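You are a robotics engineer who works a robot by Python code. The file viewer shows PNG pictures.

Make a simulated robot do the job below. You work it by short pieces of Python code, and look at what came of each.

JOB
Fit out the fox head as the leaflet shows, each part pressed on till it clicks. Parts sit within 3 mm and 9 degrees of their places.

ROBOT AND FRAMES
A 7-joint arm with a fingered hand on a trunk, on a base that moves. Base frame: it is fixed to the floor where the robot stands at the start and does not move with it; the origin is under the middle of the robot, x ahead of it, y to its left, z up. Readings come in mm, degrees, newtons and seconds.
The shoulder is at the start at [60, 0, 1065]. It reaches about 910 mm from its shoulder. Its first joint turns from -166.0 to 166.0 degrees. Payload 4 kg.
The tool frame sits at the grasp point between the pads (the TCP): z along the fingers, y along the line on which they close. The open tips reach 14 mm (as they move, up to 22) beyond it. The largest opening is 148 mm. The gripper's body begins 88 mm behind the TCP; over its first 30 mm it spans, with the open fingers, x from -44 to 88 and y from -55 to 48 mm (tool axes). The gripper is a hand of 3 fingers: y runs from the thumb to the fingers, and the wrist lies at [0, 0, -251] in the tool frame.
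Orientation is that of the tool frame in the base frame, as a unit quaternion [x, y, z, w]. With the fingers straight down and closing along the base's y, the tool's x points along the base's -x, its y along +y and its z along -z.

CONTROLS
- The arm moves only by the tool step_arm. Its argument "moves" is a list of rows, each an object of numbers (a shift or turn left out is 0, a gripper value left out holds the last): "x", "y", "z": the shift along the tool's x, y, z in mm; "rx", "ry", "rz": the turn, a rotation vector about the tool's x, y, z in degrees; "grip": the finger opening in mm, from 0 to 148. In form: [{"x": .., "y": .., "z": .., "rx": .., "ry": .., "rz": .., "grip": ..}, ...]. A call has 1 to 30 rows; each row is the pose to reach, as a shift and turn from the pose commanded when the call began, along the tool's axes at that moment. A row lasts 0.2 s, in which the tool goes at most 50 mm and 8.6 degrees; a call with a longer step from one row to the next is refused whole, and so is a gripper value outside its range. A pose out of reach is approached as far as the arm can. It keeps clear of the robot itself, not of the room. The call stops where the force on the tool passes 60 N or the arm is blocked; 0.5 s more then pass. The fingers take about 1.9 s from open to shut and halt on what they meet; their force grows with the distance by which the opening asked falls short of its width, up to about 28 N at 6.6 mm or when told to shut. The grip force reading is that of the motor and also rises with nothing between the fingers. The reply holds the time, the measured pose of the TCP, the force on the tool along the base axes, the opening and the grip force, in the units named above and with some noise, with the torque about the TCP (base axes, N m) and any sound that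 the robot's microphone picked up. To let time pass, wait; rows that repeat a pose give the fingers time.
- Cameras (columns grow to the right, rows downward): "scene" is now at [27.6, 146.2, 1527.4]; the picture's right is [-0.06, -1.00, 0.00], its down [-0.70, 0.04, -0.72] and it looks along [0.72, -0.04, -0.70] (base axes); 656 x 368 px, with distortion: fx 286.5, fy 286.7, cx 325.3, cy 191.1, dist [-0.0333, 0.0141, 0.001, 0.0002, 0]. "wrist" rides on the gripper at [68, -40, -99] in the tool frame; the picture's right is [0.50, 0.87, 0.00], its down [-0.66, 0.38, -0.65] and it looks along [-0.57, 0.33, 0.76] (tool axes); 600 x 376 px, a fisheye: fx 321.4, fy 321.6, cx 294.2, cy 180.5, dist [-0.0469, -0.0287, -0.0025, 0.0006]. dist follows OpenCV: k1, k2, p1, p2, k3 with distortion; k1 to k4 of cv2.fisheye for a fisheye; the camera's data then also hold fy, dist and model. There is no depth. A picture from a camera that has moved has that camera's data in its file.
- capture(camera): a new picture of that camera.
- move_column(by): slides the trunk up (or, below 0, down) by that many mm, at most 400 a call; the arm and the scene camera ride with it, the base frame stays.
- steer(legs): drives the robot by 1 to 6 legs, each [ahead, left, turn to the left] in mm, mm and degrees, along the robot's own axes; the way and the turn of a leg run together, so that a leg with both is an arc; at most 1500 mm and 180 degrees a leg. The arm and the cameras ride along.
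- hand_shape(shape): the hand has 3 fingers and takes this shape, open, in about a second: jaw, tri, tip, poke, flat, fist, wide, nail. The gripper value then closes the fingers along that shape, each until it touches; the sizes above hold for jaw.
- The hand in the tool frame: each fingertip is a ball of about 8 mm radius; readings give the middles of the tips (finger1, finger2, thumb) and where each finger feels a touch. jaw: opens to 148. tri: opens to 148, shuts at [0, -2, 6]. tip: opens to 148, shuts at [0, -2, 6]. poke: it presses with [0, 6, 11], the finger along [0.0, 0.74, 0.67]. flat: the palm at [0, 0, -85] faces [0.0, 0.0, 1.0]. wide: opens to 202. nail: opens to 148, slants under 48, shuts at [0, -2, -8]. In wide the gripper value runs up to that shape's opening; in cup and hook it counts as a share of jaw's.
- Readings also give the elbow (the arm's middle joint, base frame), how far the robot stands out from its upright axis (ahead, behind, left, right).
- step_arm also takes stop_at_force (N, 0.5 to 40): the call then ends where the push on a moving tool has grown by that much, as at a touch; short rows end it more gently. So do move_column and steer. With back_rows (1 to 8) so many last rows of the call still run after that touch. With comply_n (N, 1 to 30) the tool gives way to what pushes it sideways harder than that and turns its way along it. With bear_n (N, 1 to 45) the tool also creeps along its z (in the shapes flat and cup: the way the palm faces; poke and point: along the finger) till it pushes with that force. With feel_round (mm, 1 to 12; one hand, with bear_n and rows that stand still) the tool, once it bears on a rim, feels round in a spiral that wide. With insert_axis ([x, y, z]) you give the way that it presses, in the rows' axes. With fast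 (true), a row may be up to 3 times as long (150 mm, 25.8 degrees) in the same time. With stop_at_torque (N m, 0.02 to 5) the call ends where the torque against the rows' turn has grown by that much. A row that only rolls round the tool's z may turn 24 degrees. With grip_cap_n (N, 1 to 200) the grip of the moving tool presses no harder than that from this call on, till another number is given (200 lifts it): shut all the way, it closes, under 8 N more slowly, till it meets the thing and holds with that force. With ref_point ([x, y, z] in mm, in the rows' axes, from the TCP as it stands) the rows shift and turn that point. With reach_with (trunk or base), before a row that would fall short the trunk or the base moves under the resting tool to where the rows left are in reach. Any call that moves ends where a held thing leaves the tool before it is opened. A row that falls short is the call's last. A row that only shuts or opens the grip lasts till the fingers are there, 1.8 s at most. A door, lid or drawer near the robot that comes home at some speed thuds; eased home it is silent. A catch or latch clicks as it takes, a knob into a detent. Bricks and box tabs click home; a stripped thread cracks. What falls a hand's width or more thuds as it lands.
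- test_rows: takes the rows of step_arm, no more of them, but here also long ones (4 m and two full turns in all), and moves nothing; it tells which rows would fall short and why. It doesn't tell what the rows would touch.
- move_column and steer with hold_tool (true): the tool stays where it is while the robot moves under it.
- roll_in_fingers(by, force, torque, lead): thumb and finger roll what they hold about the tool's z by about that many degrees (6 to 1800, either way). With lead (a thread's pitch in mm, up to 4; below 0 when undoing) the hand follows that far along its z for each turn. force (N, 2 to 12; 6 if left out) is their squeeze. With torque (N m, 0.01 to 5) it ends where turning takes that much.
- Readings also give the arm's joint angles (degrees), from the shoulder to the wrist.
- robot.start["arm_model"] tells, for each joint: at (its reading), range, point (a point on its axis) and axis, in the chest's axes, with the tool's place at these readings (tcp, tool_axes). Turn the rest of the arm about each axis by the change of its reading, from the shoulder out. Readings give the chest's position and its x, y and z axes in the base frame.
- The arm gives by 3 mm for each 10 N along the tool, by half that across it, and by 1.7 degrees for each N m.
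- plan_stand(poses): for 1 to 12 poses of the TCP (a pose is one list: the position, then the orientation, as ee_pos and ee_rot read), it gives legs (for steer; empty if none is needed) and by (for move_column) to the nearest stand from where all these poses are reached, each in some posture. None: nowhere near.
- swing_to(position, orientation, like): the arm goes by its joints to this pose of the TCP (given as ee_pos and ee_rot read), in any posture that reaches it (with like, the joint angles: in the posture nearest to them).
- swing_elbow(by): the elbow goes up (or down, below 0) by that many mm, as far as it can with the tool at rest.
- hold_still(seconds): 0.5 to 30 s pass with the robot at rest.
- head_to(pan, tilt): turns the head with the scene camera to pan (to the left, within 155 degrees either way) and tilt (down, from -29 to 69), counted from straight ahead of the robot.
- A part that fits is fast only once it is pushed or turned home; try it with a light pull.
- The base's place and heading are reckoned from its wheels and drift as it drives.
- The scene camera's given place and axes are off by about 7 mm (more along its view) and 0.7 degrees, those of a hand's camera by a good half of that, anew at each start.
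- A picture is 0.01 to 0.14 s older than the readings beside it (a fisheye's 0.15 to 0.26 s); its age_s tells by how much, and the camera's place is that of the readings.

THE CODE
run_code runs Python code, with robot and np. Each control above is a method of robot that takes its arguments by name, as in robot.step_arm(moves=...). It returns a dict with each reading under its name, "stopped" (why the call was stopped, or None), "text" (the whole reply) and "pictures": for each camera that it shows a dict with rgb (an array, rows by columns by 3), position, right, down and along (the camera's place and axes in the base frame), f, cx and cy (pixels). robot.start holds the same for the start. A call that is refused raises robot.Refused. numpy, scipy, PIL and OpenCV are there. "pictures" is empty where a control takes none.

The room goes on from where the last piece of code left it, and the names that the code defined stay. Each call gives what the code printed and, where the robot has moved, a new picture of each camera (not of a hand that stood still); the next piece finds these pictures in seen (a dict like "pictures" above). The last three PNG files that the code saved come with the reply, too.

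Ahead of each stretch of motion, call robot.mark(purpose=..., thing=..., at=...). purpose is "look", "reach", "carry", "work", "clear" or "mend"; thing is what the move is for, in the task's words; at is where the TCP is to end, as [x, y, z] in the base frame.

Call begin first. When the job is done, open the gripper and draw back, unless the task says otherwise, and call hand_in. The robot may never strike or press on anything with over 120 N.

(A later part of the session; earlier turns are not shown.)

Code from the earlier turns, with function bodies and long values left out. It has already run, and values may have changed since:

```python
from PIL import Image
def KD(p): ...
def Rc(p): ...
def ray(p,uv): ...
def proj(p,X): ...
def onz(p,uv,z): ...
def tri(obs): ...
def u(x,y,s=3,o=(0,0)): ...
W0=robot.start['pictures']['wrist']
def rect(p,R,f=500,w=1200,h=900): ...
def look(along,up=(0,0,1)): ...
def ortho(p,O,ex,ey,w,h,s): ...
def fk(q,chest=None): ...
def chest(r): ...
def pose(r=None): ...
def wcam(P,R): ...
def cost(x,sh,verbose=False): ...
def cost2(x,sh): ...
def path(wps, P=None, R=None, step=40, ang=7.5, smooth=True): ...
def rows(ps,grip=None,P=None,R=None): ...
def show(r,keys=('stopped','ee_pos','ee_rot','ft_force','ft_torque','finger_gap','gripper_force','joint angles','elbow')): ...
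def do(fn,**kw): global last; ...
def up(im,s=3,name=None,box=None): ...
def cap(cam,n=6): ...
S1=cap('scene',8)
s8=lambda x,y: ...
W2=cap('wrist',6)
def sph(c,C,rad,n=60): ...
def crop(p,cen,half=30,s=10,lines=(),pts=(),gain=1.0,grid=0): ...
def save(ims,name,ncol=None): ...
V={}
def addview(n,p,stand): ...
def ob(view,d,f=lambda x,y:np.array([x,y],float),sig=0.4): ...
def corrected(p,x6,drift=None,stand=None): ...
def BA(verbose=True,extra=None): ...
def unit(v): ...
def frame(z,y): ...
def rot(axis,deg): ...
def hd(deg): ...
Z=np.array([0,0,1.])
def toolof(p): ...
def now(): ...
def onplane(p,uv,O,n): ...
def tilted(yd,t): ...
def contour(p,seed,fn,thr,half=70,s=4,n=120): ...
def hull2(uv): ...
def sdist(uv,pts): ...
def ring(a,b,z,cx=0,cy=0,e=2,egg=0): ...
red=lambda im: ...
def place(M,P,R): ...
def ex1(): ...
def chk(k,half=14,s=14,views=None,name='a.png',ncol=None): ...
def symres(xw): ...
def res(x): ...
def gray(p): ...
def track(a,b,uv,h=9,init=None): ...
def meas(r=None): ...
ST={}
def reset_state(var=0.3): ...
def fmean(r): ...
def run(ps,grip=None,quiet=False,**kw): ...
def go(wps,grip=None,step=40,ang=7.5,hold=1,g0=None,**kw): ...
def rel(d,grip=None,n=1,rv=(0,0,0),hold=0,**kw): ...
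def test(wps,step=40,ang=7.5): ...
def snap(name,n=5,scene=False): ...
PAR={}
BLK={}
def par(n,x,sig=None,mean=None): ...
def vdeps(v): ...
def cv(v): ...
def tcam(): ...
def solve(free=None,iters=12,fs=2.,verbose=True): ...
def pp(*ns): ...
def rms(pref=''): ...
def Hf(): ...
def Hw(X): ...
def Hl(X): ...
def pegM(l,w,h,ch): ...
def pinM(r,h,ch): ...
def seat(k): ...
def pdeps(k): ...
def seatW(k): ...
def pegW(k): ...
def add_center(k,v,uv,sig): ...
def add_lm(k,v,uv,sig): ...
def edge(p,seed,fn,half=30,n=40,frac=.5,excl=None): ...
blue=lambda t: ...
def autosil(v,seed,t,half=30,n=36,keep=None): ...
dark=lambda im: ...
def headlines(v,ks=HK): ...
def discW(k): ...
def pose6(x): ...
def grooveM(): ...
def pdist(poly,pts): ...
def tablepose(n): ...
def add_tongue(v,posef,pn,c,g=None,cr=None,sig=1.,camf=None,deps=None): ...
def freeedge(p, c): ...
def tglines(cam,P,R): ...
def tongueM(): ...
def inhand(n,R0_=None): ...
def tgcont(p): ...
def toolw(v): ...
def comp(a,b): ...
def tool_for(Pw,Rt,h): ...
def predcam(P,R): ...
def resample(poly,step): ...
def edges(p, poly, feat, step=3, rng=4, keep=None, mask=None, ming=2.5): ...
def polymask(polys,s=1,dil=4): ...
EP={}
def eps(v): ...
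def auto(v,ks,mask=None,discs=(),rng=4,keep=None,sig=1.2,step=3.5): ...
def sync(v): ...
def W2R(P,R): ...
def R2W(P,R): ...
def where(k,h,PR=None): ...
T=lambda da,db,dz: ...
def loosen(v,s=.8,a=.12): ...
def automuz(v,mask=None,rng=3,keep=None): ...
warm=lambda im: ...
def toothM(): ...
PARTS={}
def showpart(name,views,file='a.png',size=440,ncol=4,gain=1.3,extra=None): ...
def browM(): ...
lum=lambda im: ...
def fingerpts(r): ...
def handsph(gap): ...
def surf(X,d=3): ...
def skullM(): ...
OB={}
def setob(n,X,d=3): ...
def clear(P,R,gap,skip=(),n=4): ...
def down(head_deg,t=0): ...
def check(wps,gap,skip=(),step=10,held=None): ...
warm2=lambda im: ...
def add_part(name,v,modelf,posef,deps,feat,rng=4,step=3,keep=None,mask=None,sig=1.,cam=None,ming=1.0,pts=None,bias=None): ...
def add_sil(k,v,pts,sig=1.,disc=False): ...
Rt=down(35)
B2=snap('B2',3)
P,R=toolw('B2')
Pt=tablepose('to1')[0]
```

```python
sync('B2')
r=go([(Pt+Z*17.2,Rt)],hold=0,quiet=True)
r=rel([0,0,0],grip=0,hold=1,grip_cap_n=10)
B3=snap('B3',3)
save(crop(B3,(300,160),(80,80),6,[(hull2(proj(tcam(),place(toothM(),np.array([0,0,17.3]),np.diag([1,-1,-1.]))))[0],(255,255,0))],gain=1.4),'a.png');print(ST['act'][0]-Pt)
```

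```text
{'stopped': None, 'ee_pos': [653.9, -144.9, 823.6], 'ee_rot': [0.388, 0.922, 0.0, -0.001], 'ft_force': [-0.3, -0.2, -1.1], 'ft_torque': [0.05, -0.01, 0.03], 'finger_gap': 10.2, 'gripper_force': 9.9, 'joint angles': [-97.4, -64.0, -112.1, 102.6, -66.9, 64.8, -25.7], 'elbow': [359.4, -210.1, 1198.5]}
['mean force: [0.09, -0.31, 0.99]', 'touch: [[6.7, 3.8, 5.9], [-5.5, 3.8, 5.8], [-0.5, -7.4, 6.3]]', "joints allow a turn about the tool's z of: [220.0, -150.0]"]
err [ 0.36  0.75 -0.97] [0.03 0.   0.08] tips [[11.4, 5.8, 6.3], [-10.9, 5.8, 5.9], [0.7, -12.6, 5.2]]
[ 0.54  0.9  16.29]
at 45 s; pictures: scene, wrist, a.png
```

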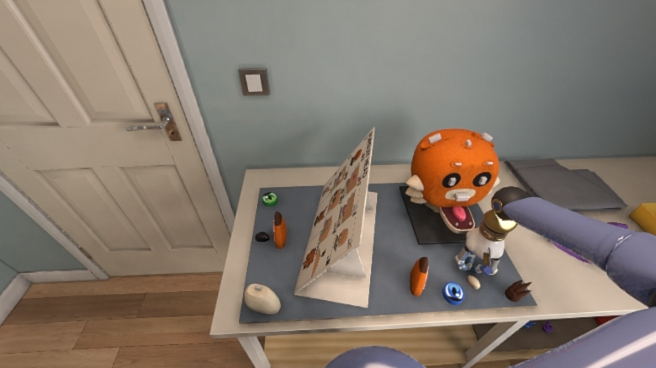

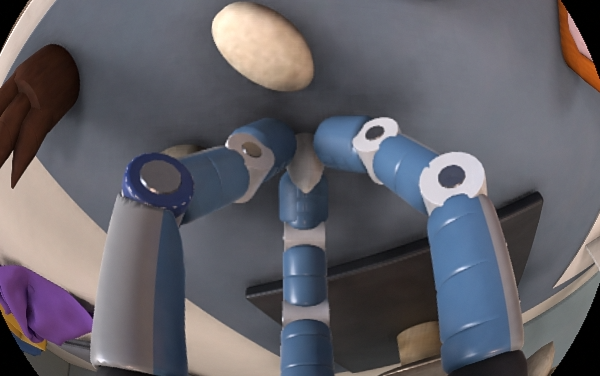

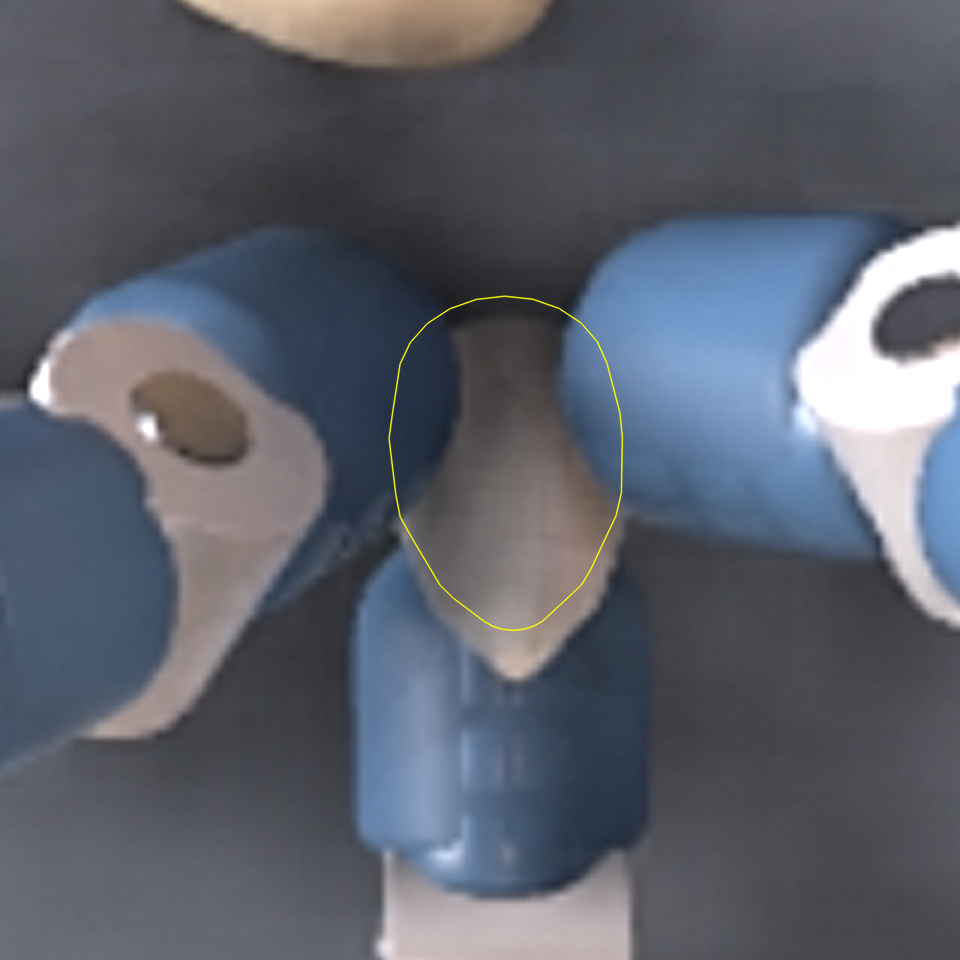

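```python
OB.pop('to1')
RD=np.diag([1,-1,-1.])
h=(np.array([.3,0,16.2]),RD)
Ps,Rs=seatW('thR');Rt=down(35)
T=lambda dz,Rt=Rt:(Ps+Z*dz-Rt@h[0],Rt)
wps=[(Pt+Z*125,Rt),(Pt*.7+Ps*.3+Z*(Ps[2]+50-(Pt[2]*.7+Ps[2]*.3)),Rt),T(40),T(28)]
check(wps,12,held=place(toothM(),*h))
robot.mark(purpose='carry',thing='tooth',at=T(0)[0].tolist())
r=go(wps,step=20,hold=2)
B4=snap('B4');loosen('B4')
save(crop(B4,(330,188),(250,188),3.6,headlines('B4')+[(hull2(proj(tcam(),place(toothM(),*h)))[0],(255,255,0))]),'a.png')
```

```text
22 [(2.3, 'peg_eyeR', 'f21', 20), (8.3, 'jaw', 'f21', 2), (10.4, 'skull', 'f21', 21), (10.8, 'mat', 'th0', 0), (14.9, 'peg_muz', 'f21', 21), (15.2, 'br1', 'th0', 0)]
{'stopped': None, 'ee_pos': [726.3, -135.0, 957.3], 'ee_rot': [0.391, 0.92, 0.0, 0.0], 'ft_force': [1.1, -0.1, 0.4], 'ft_torque': [-0.01, 0.0, -0.01], 'finger_gap': 10.1, 'gripper_force': 10.3, 'joint angles': [-107.8, -58.3, -105.3, 81.2, -55.9, 81.9, -32.7], 'elbow': [401.9, -166.8, 1235.2]}
['mean force: [-0.04, -0.03, 0.12]', 'touch: [[6.8, 3.4, 6.1], [-6.3, 4.6, 6.2], [-0.4, -6.3, 5.9]]', "joints allow a turn about the tool's z of: [220.0, -140.0]"]
err [-0.88 -1.85 -0.2 ] [-0.06 -0.   -0.27] tips [[11.4, 5.8, 6.3], [-10.9, 5.8, 5.9], [0.7, -12.6, 5.2]]
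at 48 s; pictures: scene, wrist, a.png
```

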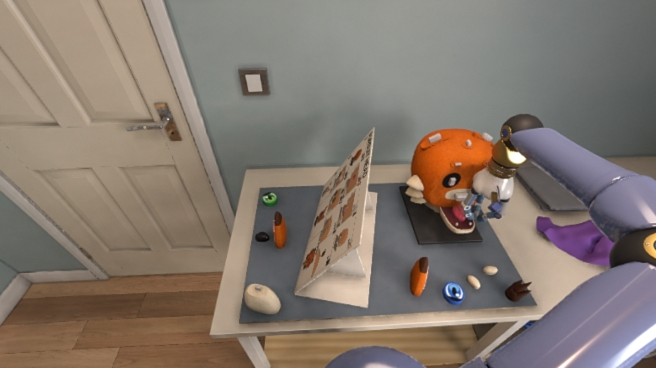

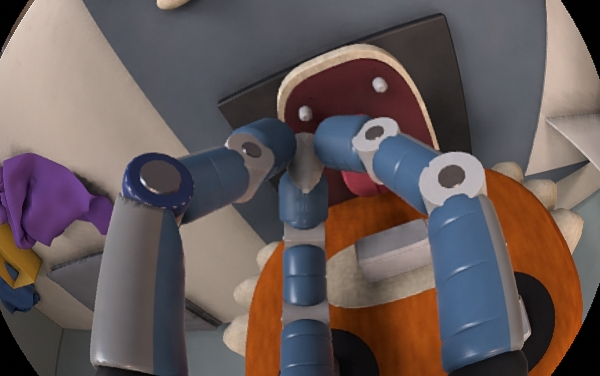

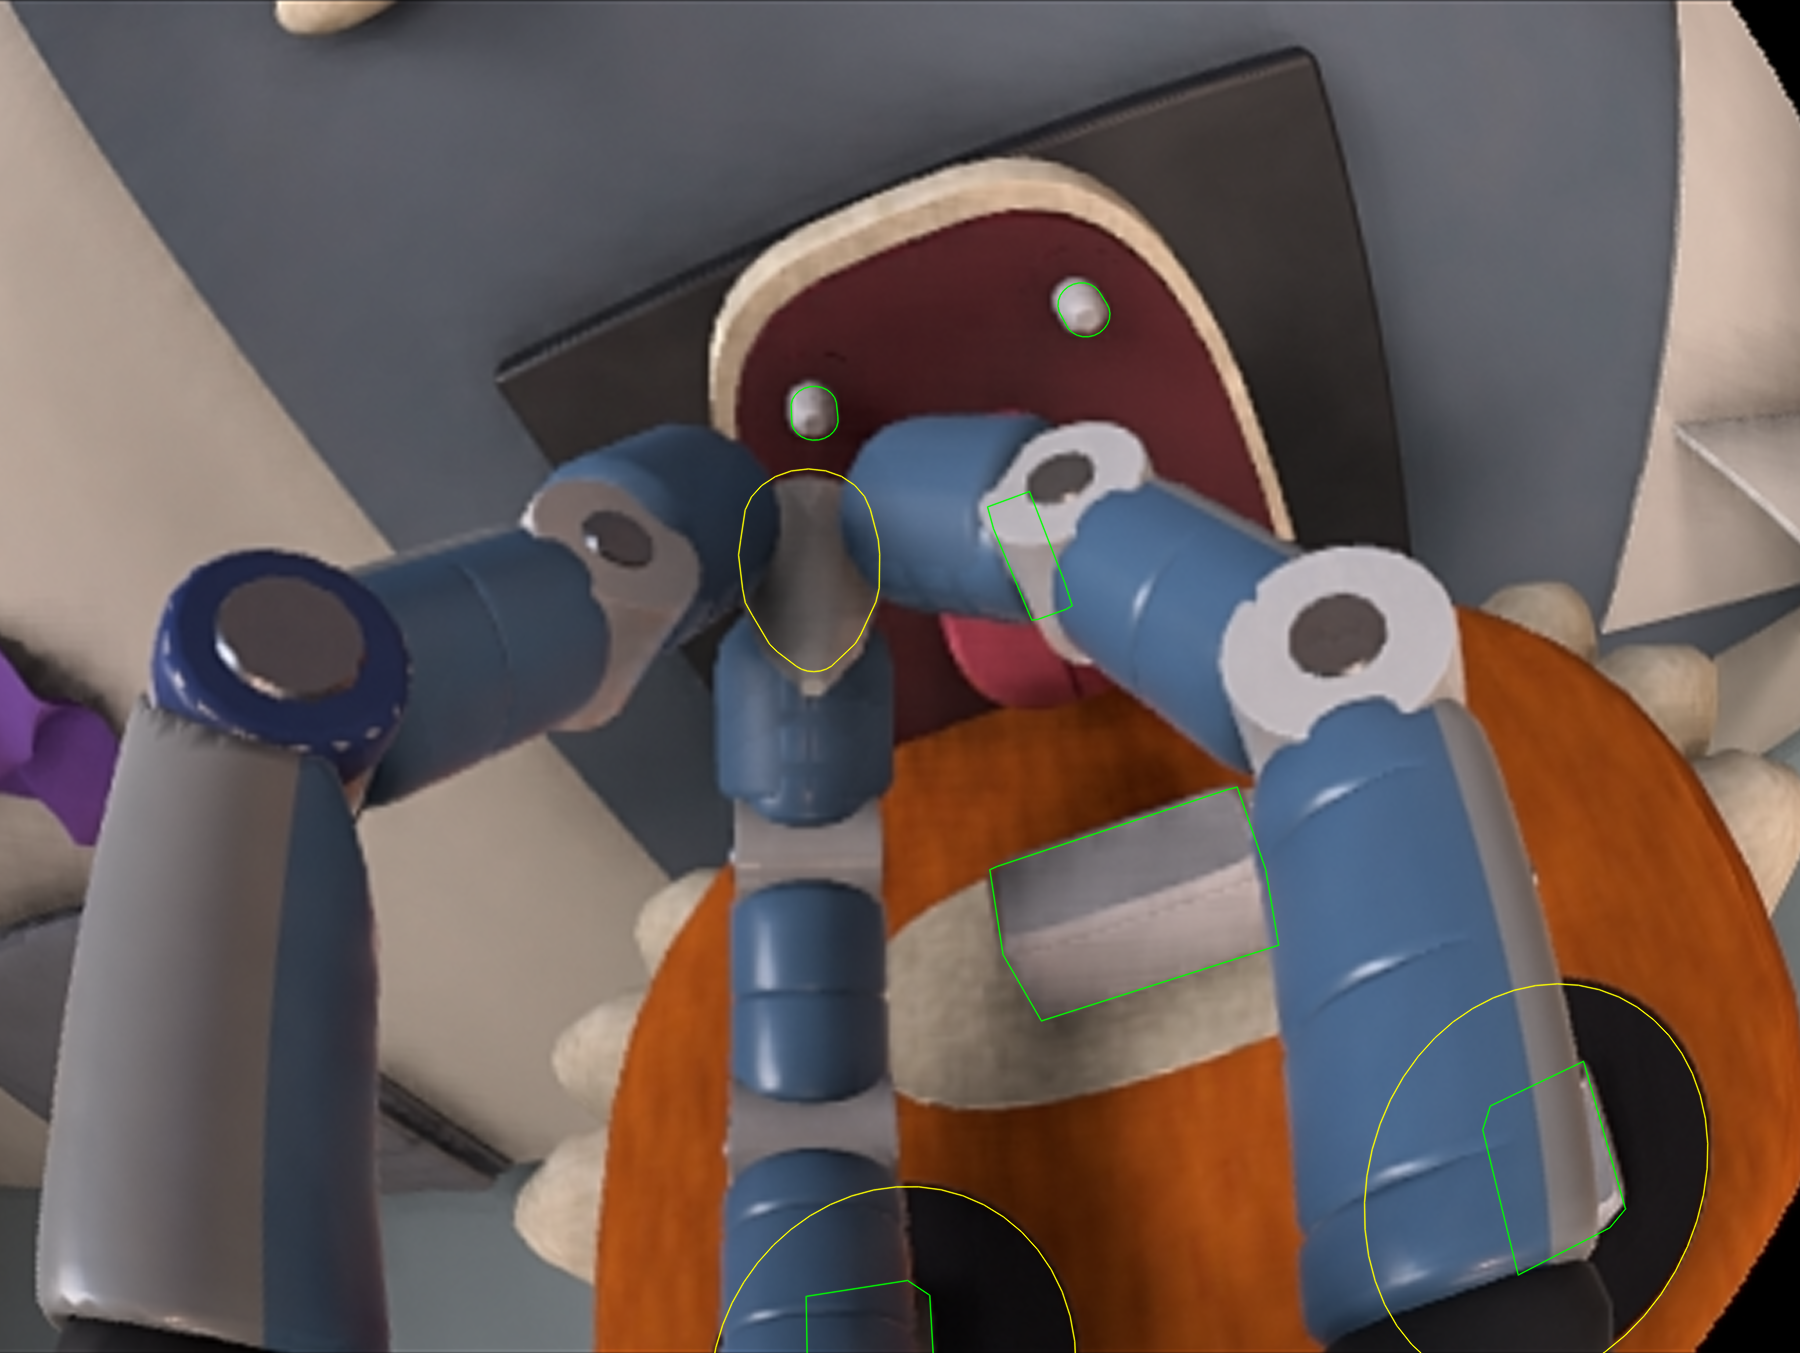

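```python
M10=polymask([[(88,376),(115,195),(122,170),(150,150),(180,158),(225,145),(228,135),(265,116),(296,130),(315,130),(330,114),(385,115),(400,130),(440,155),(470,152),(487,180),(505,225),(528,376),(440,376),(427,215),(380,185),(328,172),(332,376),(280,376),(278,182),(250,200),(186,225),(188,376)]],1,3)
def reg(v,ks,mask,discs=(),muz=False,rng=3,full=True):
    for it in range(2):
        auto(v,ks,mask,discs,rng)
        if muz: automuz(v,mask,rng)
        solve(['v'+v],verbose=False)
    if full: solve()
reg('B4',['thL','thR'],M10,['eyeL','eyeR'],True)
def hold_fit(name,v,modelf,h0,R0_,sig,feat,keep,rng=4,touch=None,bias=.3,step=3,mask=None,s=1.):
    n='h'+v
    if n not in PAR: par(n,np.r_[h0,0,0,0],sig)
    pf=lambda:inhand(n,R0_)
    if touch is not None: BLK['touch'+v]=([n],lambda:touch(*pf()))
    for it in range(3):
        add_part(name,v,modelf,pf,[n],feat,rng,step,keep,mask,s,tcam,1.0,None,bias);solve([n],verbose=False)
    pp(n);return pf()
tc=np.mean([[6.7,3.8,5.9],[-5.5,3.8,5.8],[-0.5,-7.4,6.3],[6.8,3.4,6.1],[-6.3,4.6,6.2],[-0.4,-6.3,5.9]],0);print(tc)
ts=lambda P,R:((tc-P)@R)[:2]/.5
def tfeat(im): # grey tooth against blue fingers or the dark red jaw
    s=im.sum(-1)+25;return -200*np.abs((im[...,0]-im[...,2])/s-.03)
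h=hold_fit('to1h','B4',toothM,[.3,0,16.2],RD,[2,2,1,6,6,.1],tfeat,lambda x,y:(y<137 and 298<x<311) or y>172,7,ts,0,2)
where('thR',h,toolw('B4'));pp('vB4','w','jaw')
showpart('to1h',['B4'],size=700,gain=1.5)
```

```text
cost 301.5 iters 3 N 295
[0.13 0.32 6.03]
hB4 [ 1.39  0.06 14.38  2.93  7.74 -0.  ] +- [0.38 0.41 0.47 1.56 1.62 0.1 ]
part in seat frame [-1.16 -0.34 29.98] rot [ 10.09  -1.31 124.35]
vB4 [0.1  0.42 0.08 0.02 0.03 0.14] +- [0.44 0.42 0.39 0.11 0.11 0.09]
w [-3.7  -2.63  8.81 -0.35  0.09  0.44] +- [0.32 0.51 0.6  0.08 0.08 0.08]
jaw [ -31.71 -104.9   -66.15   19.04] +- [0.54 0.4  0.33 0.09]
at 48 s; pictures: none, as the robot has not moved
```

```python
showpart('to1h',['B4'],'b.png',size=600,ncol=1,gain=1.5)
save([crop(p,(303,160),(35,45),8,gain=1.6,grid=10) for p in (B2,B3,B4)],'c.png')
```

```text
at 48 s; pictures: b.png, c.png
```

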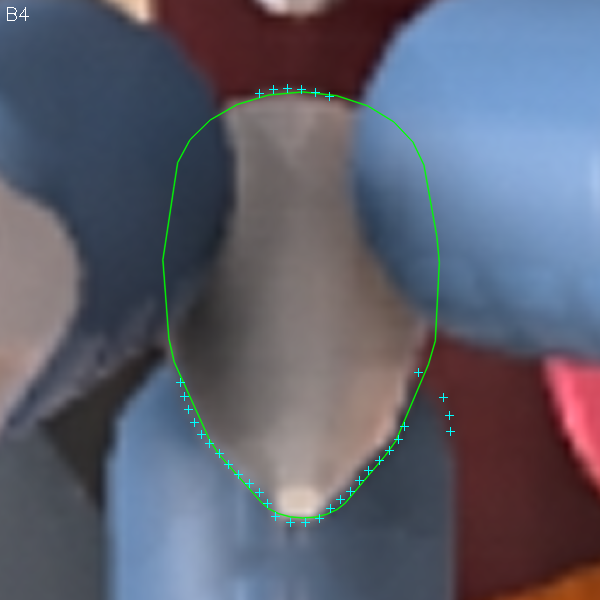

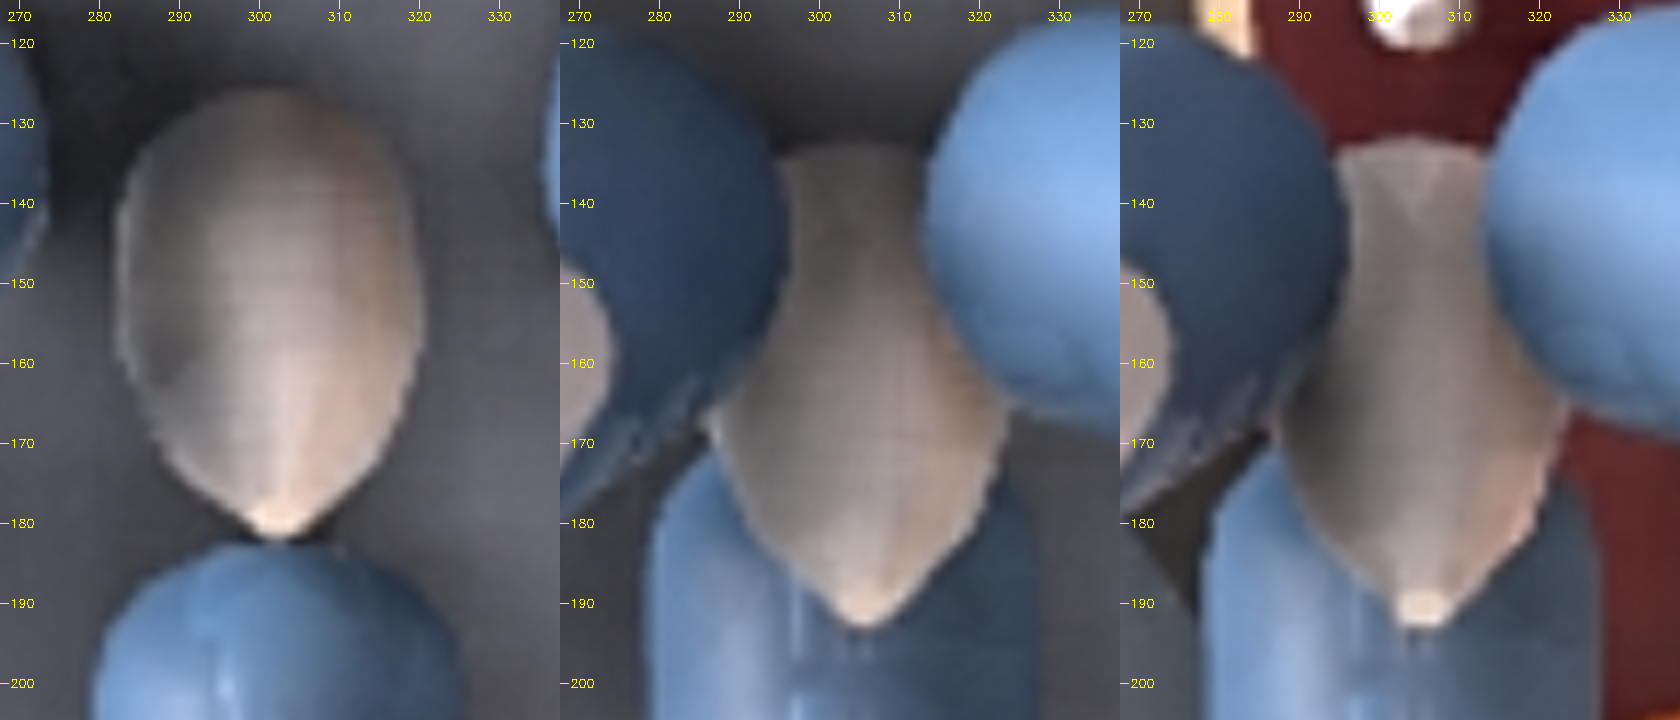

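```python
par('toM',PAR['toM'],[1,1,1,1.5,1,4],[7,7.7,7.3,5.3,2,26])
def toothM():
    s=PAR['toM'];return np.vstack([ring(r,r,z*s[5]) for r,z in zip(list(s[:5])+[1.25],(0,.25,.5,.72,.88,1))])[::2]
add_part('to1','B2',toothM,lambda:tablepose('to1'),['to1','toM'],None,pts=[(301,125.7),(294,127.3),(308,127.3),(285.5,134),(315.5,134),(282.2,145),(282.2,156),(320.3,152),(320.3,160),(285.5,167),(289,172.5),(295,177.3),(302,182),(309,177.3),(315,171.5),(318.3,166)],sig=.5)
BLK['apexB2']=(vdeps('B2')+['to1','toM'],lambda:(proj(cv('B2'),tablepose('to1')[0]+Z*PAR['toM'][5])-[302.1,179.3])/.5)
BLK['apexB1']=(vdeps('B1')+['to1','toM'],lambda:(proj(cv('B1'),tablepose('to1')[0]+Z*PAR['toM'][5])-[301.8,120.6])/.5)
pf=lambda:inhand('hB4',RD)
par('hB4',[.3,0,16.2,0,0,0],[2,2,.7,4,4,.1])
add_part('to1h','B4',toothM,pf,['hB4','toM'],None,cam=tcam,pts=[(298,132.7),(304,131.9),(310,132.7),(288.5,172),(293.3,183),(300,189.3),(305.5,192.7),(311,189.3),(318,181.5),(321.5,173)],sig=.5)
BLK['apexB4']=(['w','hB4','toM'],lambda:(proj(tcam(),place(Z*PAR['toM'][5],*pf()))-[305.5,190.2])/.5)
solve();pp('toM','hB4','vB2','w');rms('p_to');rms('apex');h=pf();where('thR',h,toolw('B4'));print(toolw('B2')[0]-tablepose('to1')[0])
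```

```text
cost 314.6 iters 4 N 301
toM [ 7.    7.72  7.32  5.39  2.   24.68] +- [0.18 0.14 0.1  0.11 1.   0.38]
hB4 [ 0.49  0.17 15.68  1.52  4.32 -0.  ] +- [0.37 0.34 0.52 0.93 1.12 0.1 ]
vB2 [ 0.19  1.22 -0.48  0.    0.05 -0.05] +- [0.49 0.49 0.66 0.14 0.14 0.13]
w [-3.68 -2.71  8.6  -0.35  0.09  0.45] +- [0.29 0.44 0.59 0.08 0.08 0.08]
{'p_to1_A1': 0.3, 'p_to1_A3': 0.3, 'p_to1_A6': 0.3, 'p_to1_B1': 0.2, 'p_to2_W2': 0.1, 'p_to1_B2': 0.5, 'p_to1h_B4': 0.8}
{'apexB2': 0.3, 'apexB1': 0.1, 'apexB4': 0.2}
part in seat frame [-0.26 -1.17 28.32] rot [  5.58  -0.9  124.54]
[ 0.65  0.91 19.39]
at 48 s; pictures: none, as the robot has not moved
```

```python
sync('B4');Ps,Rs=seatW('thR')
T=lambda dz,Rt=Rt:W2R(Ps+Z*dz-Rt@h[0],Rt)
robot.mark(purpose='work',thing='tooth',at=T(0)[0].tolist())
r=go([T(10)],step=7,hold=1)
B5=snap('B5',3);loosen('B5',1);reg('B5',['thL'],M10,['eyeL','eyeR'],True,full=False);where('thR',h,toolw('B5'));where('thR',h)
save(crop(B5,(330,188),(250,188),3.6,headlines('B5'),eps('B5')),'a.png')
```

```text
{'stopped': None, 'ee_pos': [726.3, -132.7, 939.0], 'ee_rot': [0.388, 0.922, 0.001, -0.001], 'ft_force': [-0.5, 0.6, 0.9], 'ft_torque': [0.01, 0.02, -0.02], 'finger_gap': 10.8, 'gripper_force': 9.6, 'joint angles': [-107.7, -59.4, -106.2, 82.8, -57.1, 79.9, -32.2], 'elbow': [404.7, -172.1, 1227.2]}
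['touch: [[7.0, 3.4, 6.4], [-6.0, 4.2, 6.2], [0.0, -6.9, 6.3]]', "joints allow a turn about the tool's z of: [220.0, -140.0]"]
err [-0.45 -0.04 -0.37] [-0.04 -0.03  0.19] tips [[11.4, 5.8, 6.3], [-10.9, 5.8, 5.9], [0.0, -11.7, 6.2]]
part in seat frame [-0.57  0.45 10.32] rot [  5.56  -0.78 124.96]
part in seat frame [-0.19  0.01  9.84] rot [  5.55  -0.78 124.95]
at 49 s; pictures: scene, wrist, a.png
```

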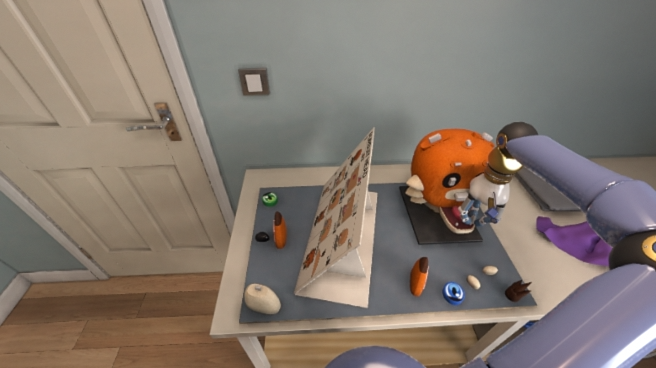

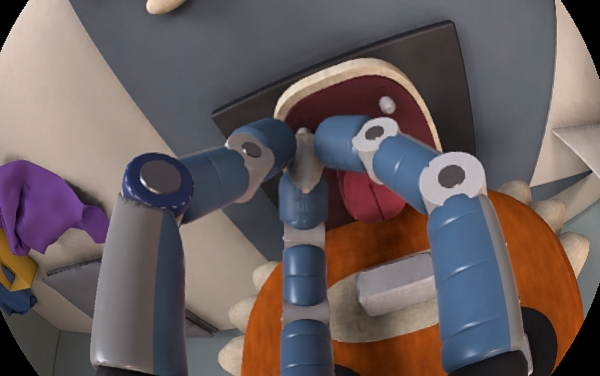

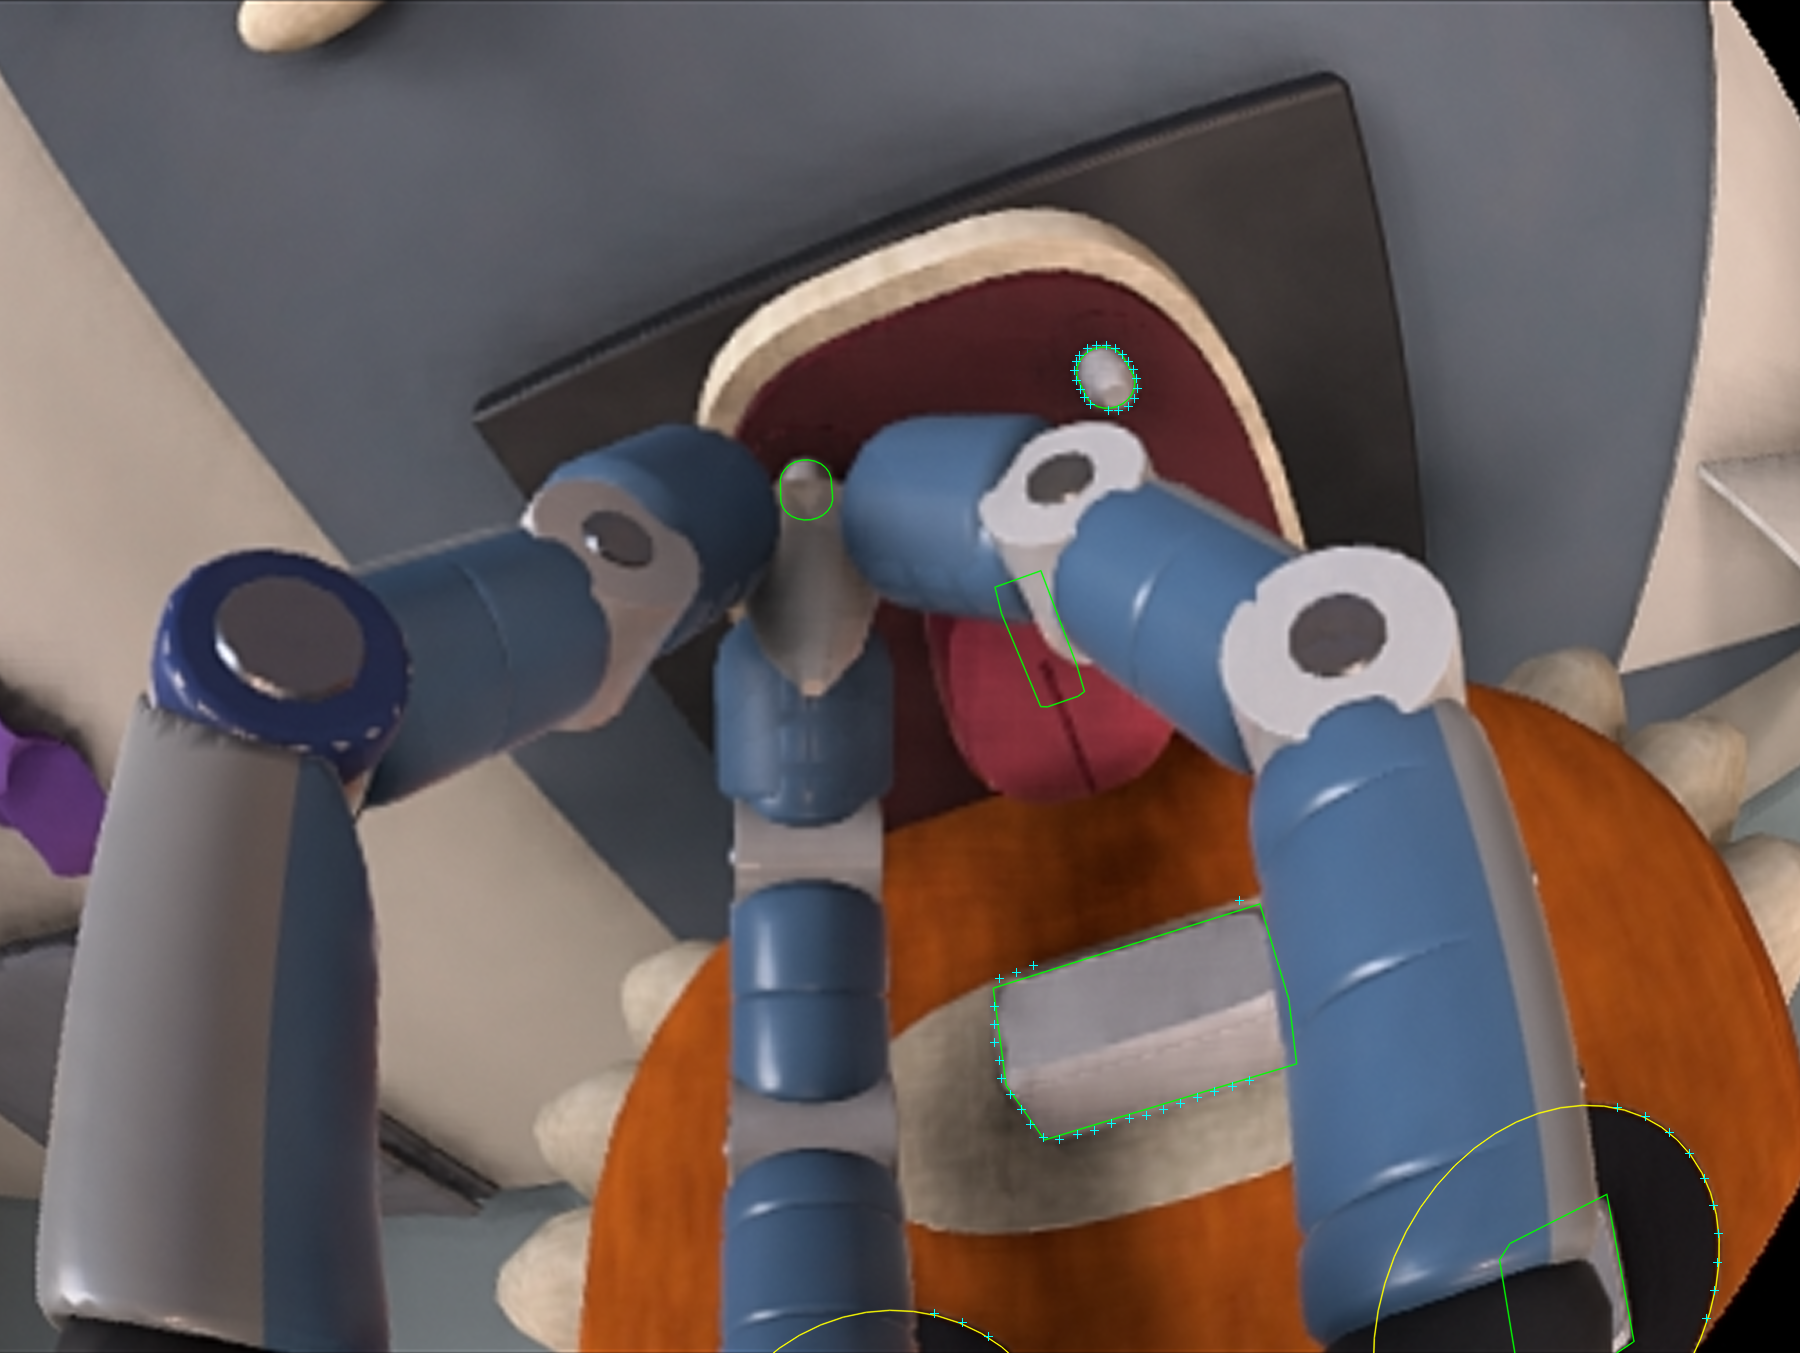

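```python
sync('B5')
r=go([T(7.5),T(-1)],step=2,hold=0,stop_at_force=3);where('thR',h)
```

```text
{'stopped': "stopped in row 6: the force on the tool changed by as much as was asked; the commanded pose now lies on the row's line, as far along as the tool got", 'ee_pos': [725.8, -132.6, 928.8], 'ee_rot': [0.388, 0.922, 0.0, -0.001], 'ft_force': [-2.4, 0.4, 1.0], 'ft_torque': [-0.02, -0.02, -0.03], 'finger_gap': 10.1, 'gripper_force': 9.9, 'joint angles': [-108.0, -60.3, -106.9, 83.2, -57.8, 78.9, -31.8], 'elbow': [408.7, -173.3, 1222.7]}
['touch: [[6.7, 3.6, 5.9], [-5.7, 3.2, 6.4], [0.4, -7.4, 6.9]]', "joints allow a turn about the tool's z of: [220.0, -140.0]", 'heard: snap', "stopped in row 6: the force on the tool changed by as much as was asked; the commanded pose now lies on the row's line, as far along as the tool got"]
err [ 0.17 -0.02  0.72] [-0.02 -0.16  0.19] tips [[11.4, 6.7, 6.4], [-10.9, 5.8, 5.9], [0.1, -12.9, 6.5]]
part in seat frame [ 0.21 -0.06 -0.28] rot [  5.38  -0.83 125.05]
at 51 s; pictures: scene, wrist
```

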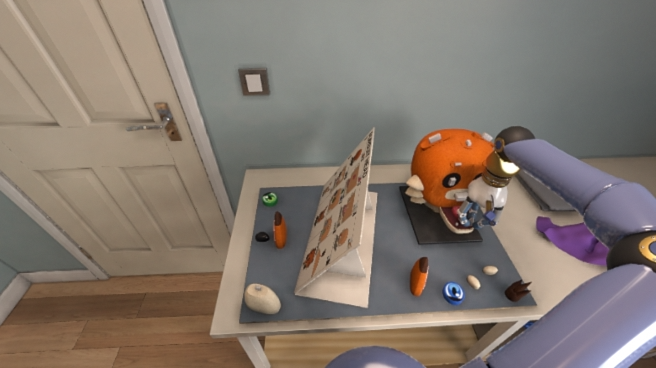

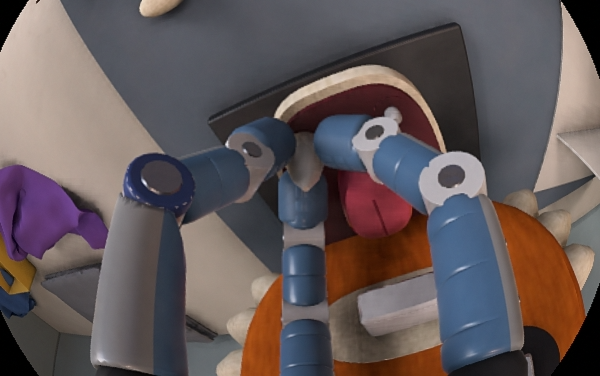

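```python
def pull(axis,d=1.6):
    r=rel(np.array(axis)*d,n=2,hold=2,quiet=True);F=fmean(r)
    print('pull force along the axis',round(float(F@axis),2),'F',F,'stopped',r['stopped'],[l for l in r['text'].split('\n') if 'heard' in l or 'touch' in l]);return r
P1=ST['act'][0].copy();r=pull(Z,1.5);print(meas()[0]-P1)
```

```text
pull force along the axis -3.51 F [-2.94  2.24 -3.51] stopped None ['touch: [[7.3, 4.4, 6.6], [-5.9, 3.3, 6.4], [0.4, -7.7, 6.3]]']
[-0.7   0.4  -0.12]
at 52 s; pictures: scene, wrist
```

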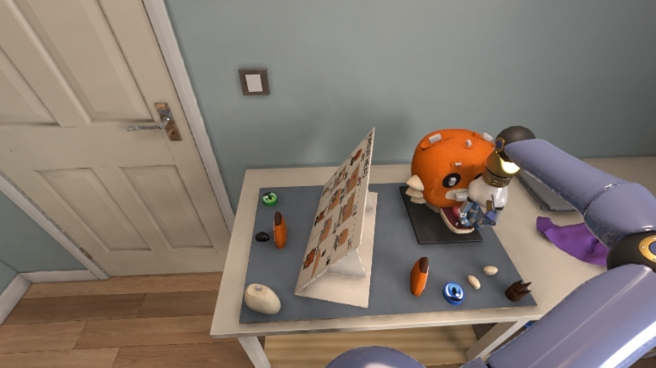

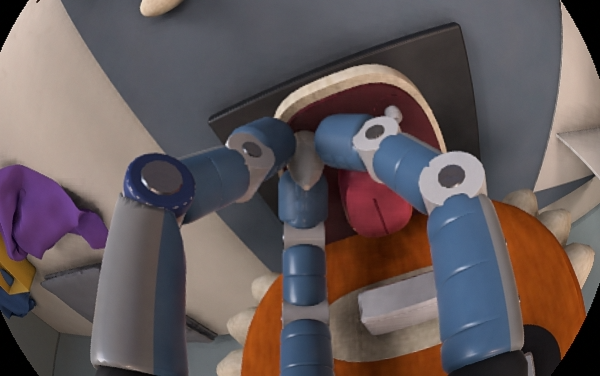

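```python
SA=V['SA1']['p']
save([crop(W2,(185,110),(70,70),6,gain=1.6,grid=10),crop(SA,(272,220),(35,35),12,gain=1.2,grid=10),crop(SA,(420,276),(28,28),15,gain=1.1,grid=10),crop(W0,(260,210),(42,42),10,gain=1.3,grid=10),crop(S1,(360,218),(28,28),15,gain=1.1,grid=10),crop(SA,(263,298),(28,28),15,gain=1.1,grid=10)],'a.png',3)
```

```text
at 52 s; pictures: none, as the robot has not moved
```

```python
_save=save
def save(ims,name,ncol=None):
    _save(ims,name,ncol);im=Image.open(name)
    if max(im.size)>1950: k=1950/max(im.size);im.resize((int(im.width*k),int(im.height*k)),Image.LANCZOS).save(name)
save([crop(W2,(185,110),(60,60),5,gain=1.6,grid=10),crop(SA,(272,220),(30,30),10,gain=1.2,grid=10),crop(SA,(420,276),(25,25),12,gain=1.1,grid=10),crop(W0,(260,210),(42,42),7,gain=1.3,grid=10),crop(S1,(360,218),(25,25),12,gain=1.1,grid=10),crop(SA,(263,298),(25,25),12,gain=1.1,grid=10)],'a.png',3)
```

```text
at 52 s; pictures: a.png
```

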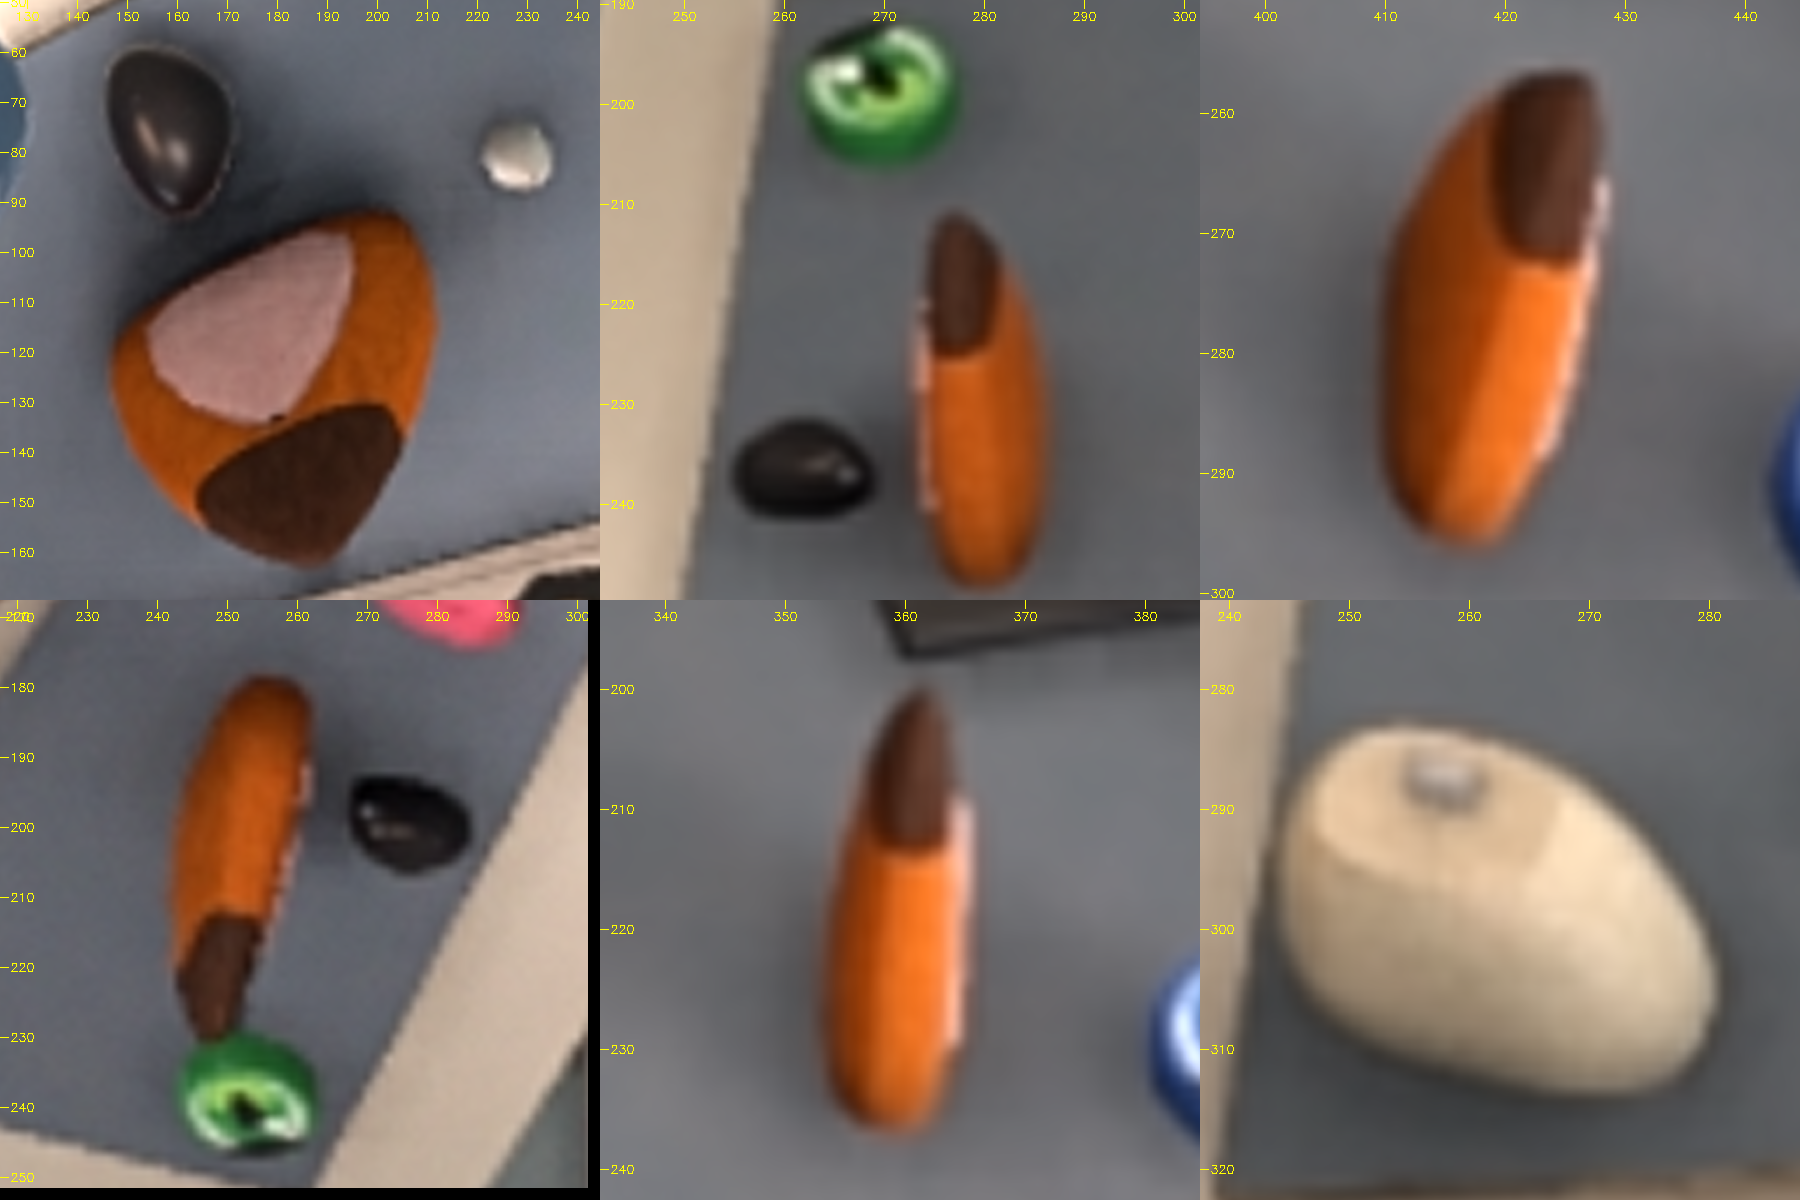

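```python
ZF=np.array([0,.12,.3,.5,.7,.88,1])
par('eaM',[40,42,40,34,25,14,3, 14,15,14,12,9,6,2, 105,2.2],[5]*7+[2.5]*7+[15,.3])
def earM():
    s=PAR['eaM'];return np.vstack([ring(s[i],s[7+i],ZF[i]*s[14],0,0,s[15]) for i in range(7)])
BLK['eaS']=(['eaM'],lambda:np.r_[np.diff(PAR['eaM'][:7],2)+2,np.diff(PAR['eaM'][7:14],2)*2+1]/3)
par('ea1',[700,400,0]);par('ea2',[600,5,185])
orange=lambda im:(im[...,0]-im[...,2])/(im.sum(-1)+25)
for nm,v,seed,half,thr in(('ea1','W2',(200,110),60,.03),('ea1','W0',(252,200),40,.05),('ea1','SA1',(280,232),28,.07),('ea2','SA1',(420,280),28,.07),('ea2','S1',(360,222),28,.07)):
    c=contour(V[v]['p'],seed,orange,thr,half=half,n=40)
    if v=='W0': c=c[c[:,1]<228]
    add_part(nm,v,earM,(lambda n:lambda:tablepose(n))(nm),[nm,'eaM'],None,pts=c,bias=.8)
solve(['ea1','ea2','eaM'],30);pp('ea1','ea2','eaM')
for v in('SA1','S1'): PARTS['ea1',v+'r']=PARTS['ea2',v];V[v+'r']=V[v]
showpart('ea1',['W2','W0','SA1','SA1r','S1r'],size=380,ncol=5)
for v in('SA1r','S1r'): del V[v]
# nose, eyes, muzzle
par('noM',[21,15,-.0,20],[4,3,.2,5])
def noseM():
    a,b,e,H=PAR['noM'];o=np.vstack([ring(b*k,a*k,z*H,0,0,2.1,e) for k,z in((.9,0),(1,.25),(.95,.5),(.75,.78),(.4,.95),(.05,1))])
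    return o[::2,[1,0,2]]
par('no1',[690,457,95])
darkf=lambda im:-40*np.log(im[...,2]+3)
for it in range(3):
    for v in('W2','W0','SA1'): add_part('no1',v,noseM,lambda:tablepose('no1'),['no1','noM'],darkf,4,2.5)
    solve(['no1','noM'],verbose=False)
pp('no1','noM');showpart('no1',['W2','W0','SA1'],'b.png',380)
par('eyM',[27,24,20,.9,2],[2,2,5,.1,2])
def eyeM():
    a,b,H,k,d=PAR['eyM'];return np.vstack([ring(a,b,0),ring(a,b,H-3),ring(a*k,b*k,H),ring(a*.3,b*.3,H+d)])
par('gr1',[*onz(cv('W2'),(285,30),825)[:2],45]);par('bl1',[*onz(cv('SA1'),(453.5,293),822)[:2],195]);print(PAR['gr1'],PAR['bl1'])
green=lambda im:300*(im[...,1]-im[...,2])/(im.sum(-1)+25);bluef=lambda im:300*(im[...,2]-im[...,0])/(im.sum(-1)+25)
for it in range(3):
    for v in('W2','W0','SA1'): add_part('gr1',v,eyeM,lambda:tablepose('gr1'),['gr1','eyM'],green,4,3,bias=.5)
    for v in('S1','SA1'): add_part('bl1',v,eyeM,lambda:tablepose('bl1'),['bl1','eyM'],bluef,3,3,bias=.5)
    solve(['gr1','bl1','eyM'],verbose=False)
pp('gr1','bl1','eyM');showpart('gr1',['W2','W0','SA1'],'c.png',380)
```

```text
cost 35.4 iters 4 N 22
ea1 [700.88 401.33   6.91] +- [0.26 0.28 0.82]
ea2 [593.17   6.52 173.79] +- [0.95 0.47 1.35]
eaM [ 40.57  42.5   40.3   34.5   25.22  13.78   1.87  16.01  16.91  16.46  13.92   9.46   5.18   1.9  117.77   2.65] +- [0.91 0.64 0.63 0.78 1.22 2.01 3.18 0.41 0.66 0.66 0.63 0.74 0.91 1.35 3.18 0.19]
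no1 [691.48 456.91  94.91] +- [0.34 0.36 2.07]
noM [20.09 13.9   0.28 24.13] +- [0.43 0.33 0.06 1.44]
[847.1 474.1  45. ] [564.66 -84.07 195.  ]
gr1 [850.11 473.7   39.92] +- [0.52 0.38 2.89]
bl1 [571.44 -87.85 177.61] +- [0.96 0.77 6.62]
eyM [29.49 23.22 11.14  0.87  2.  ] +- [0.42 0.56 1.85 0.08 2.  ]
at 52 s; pictures: a.png, b.png, c.png
```

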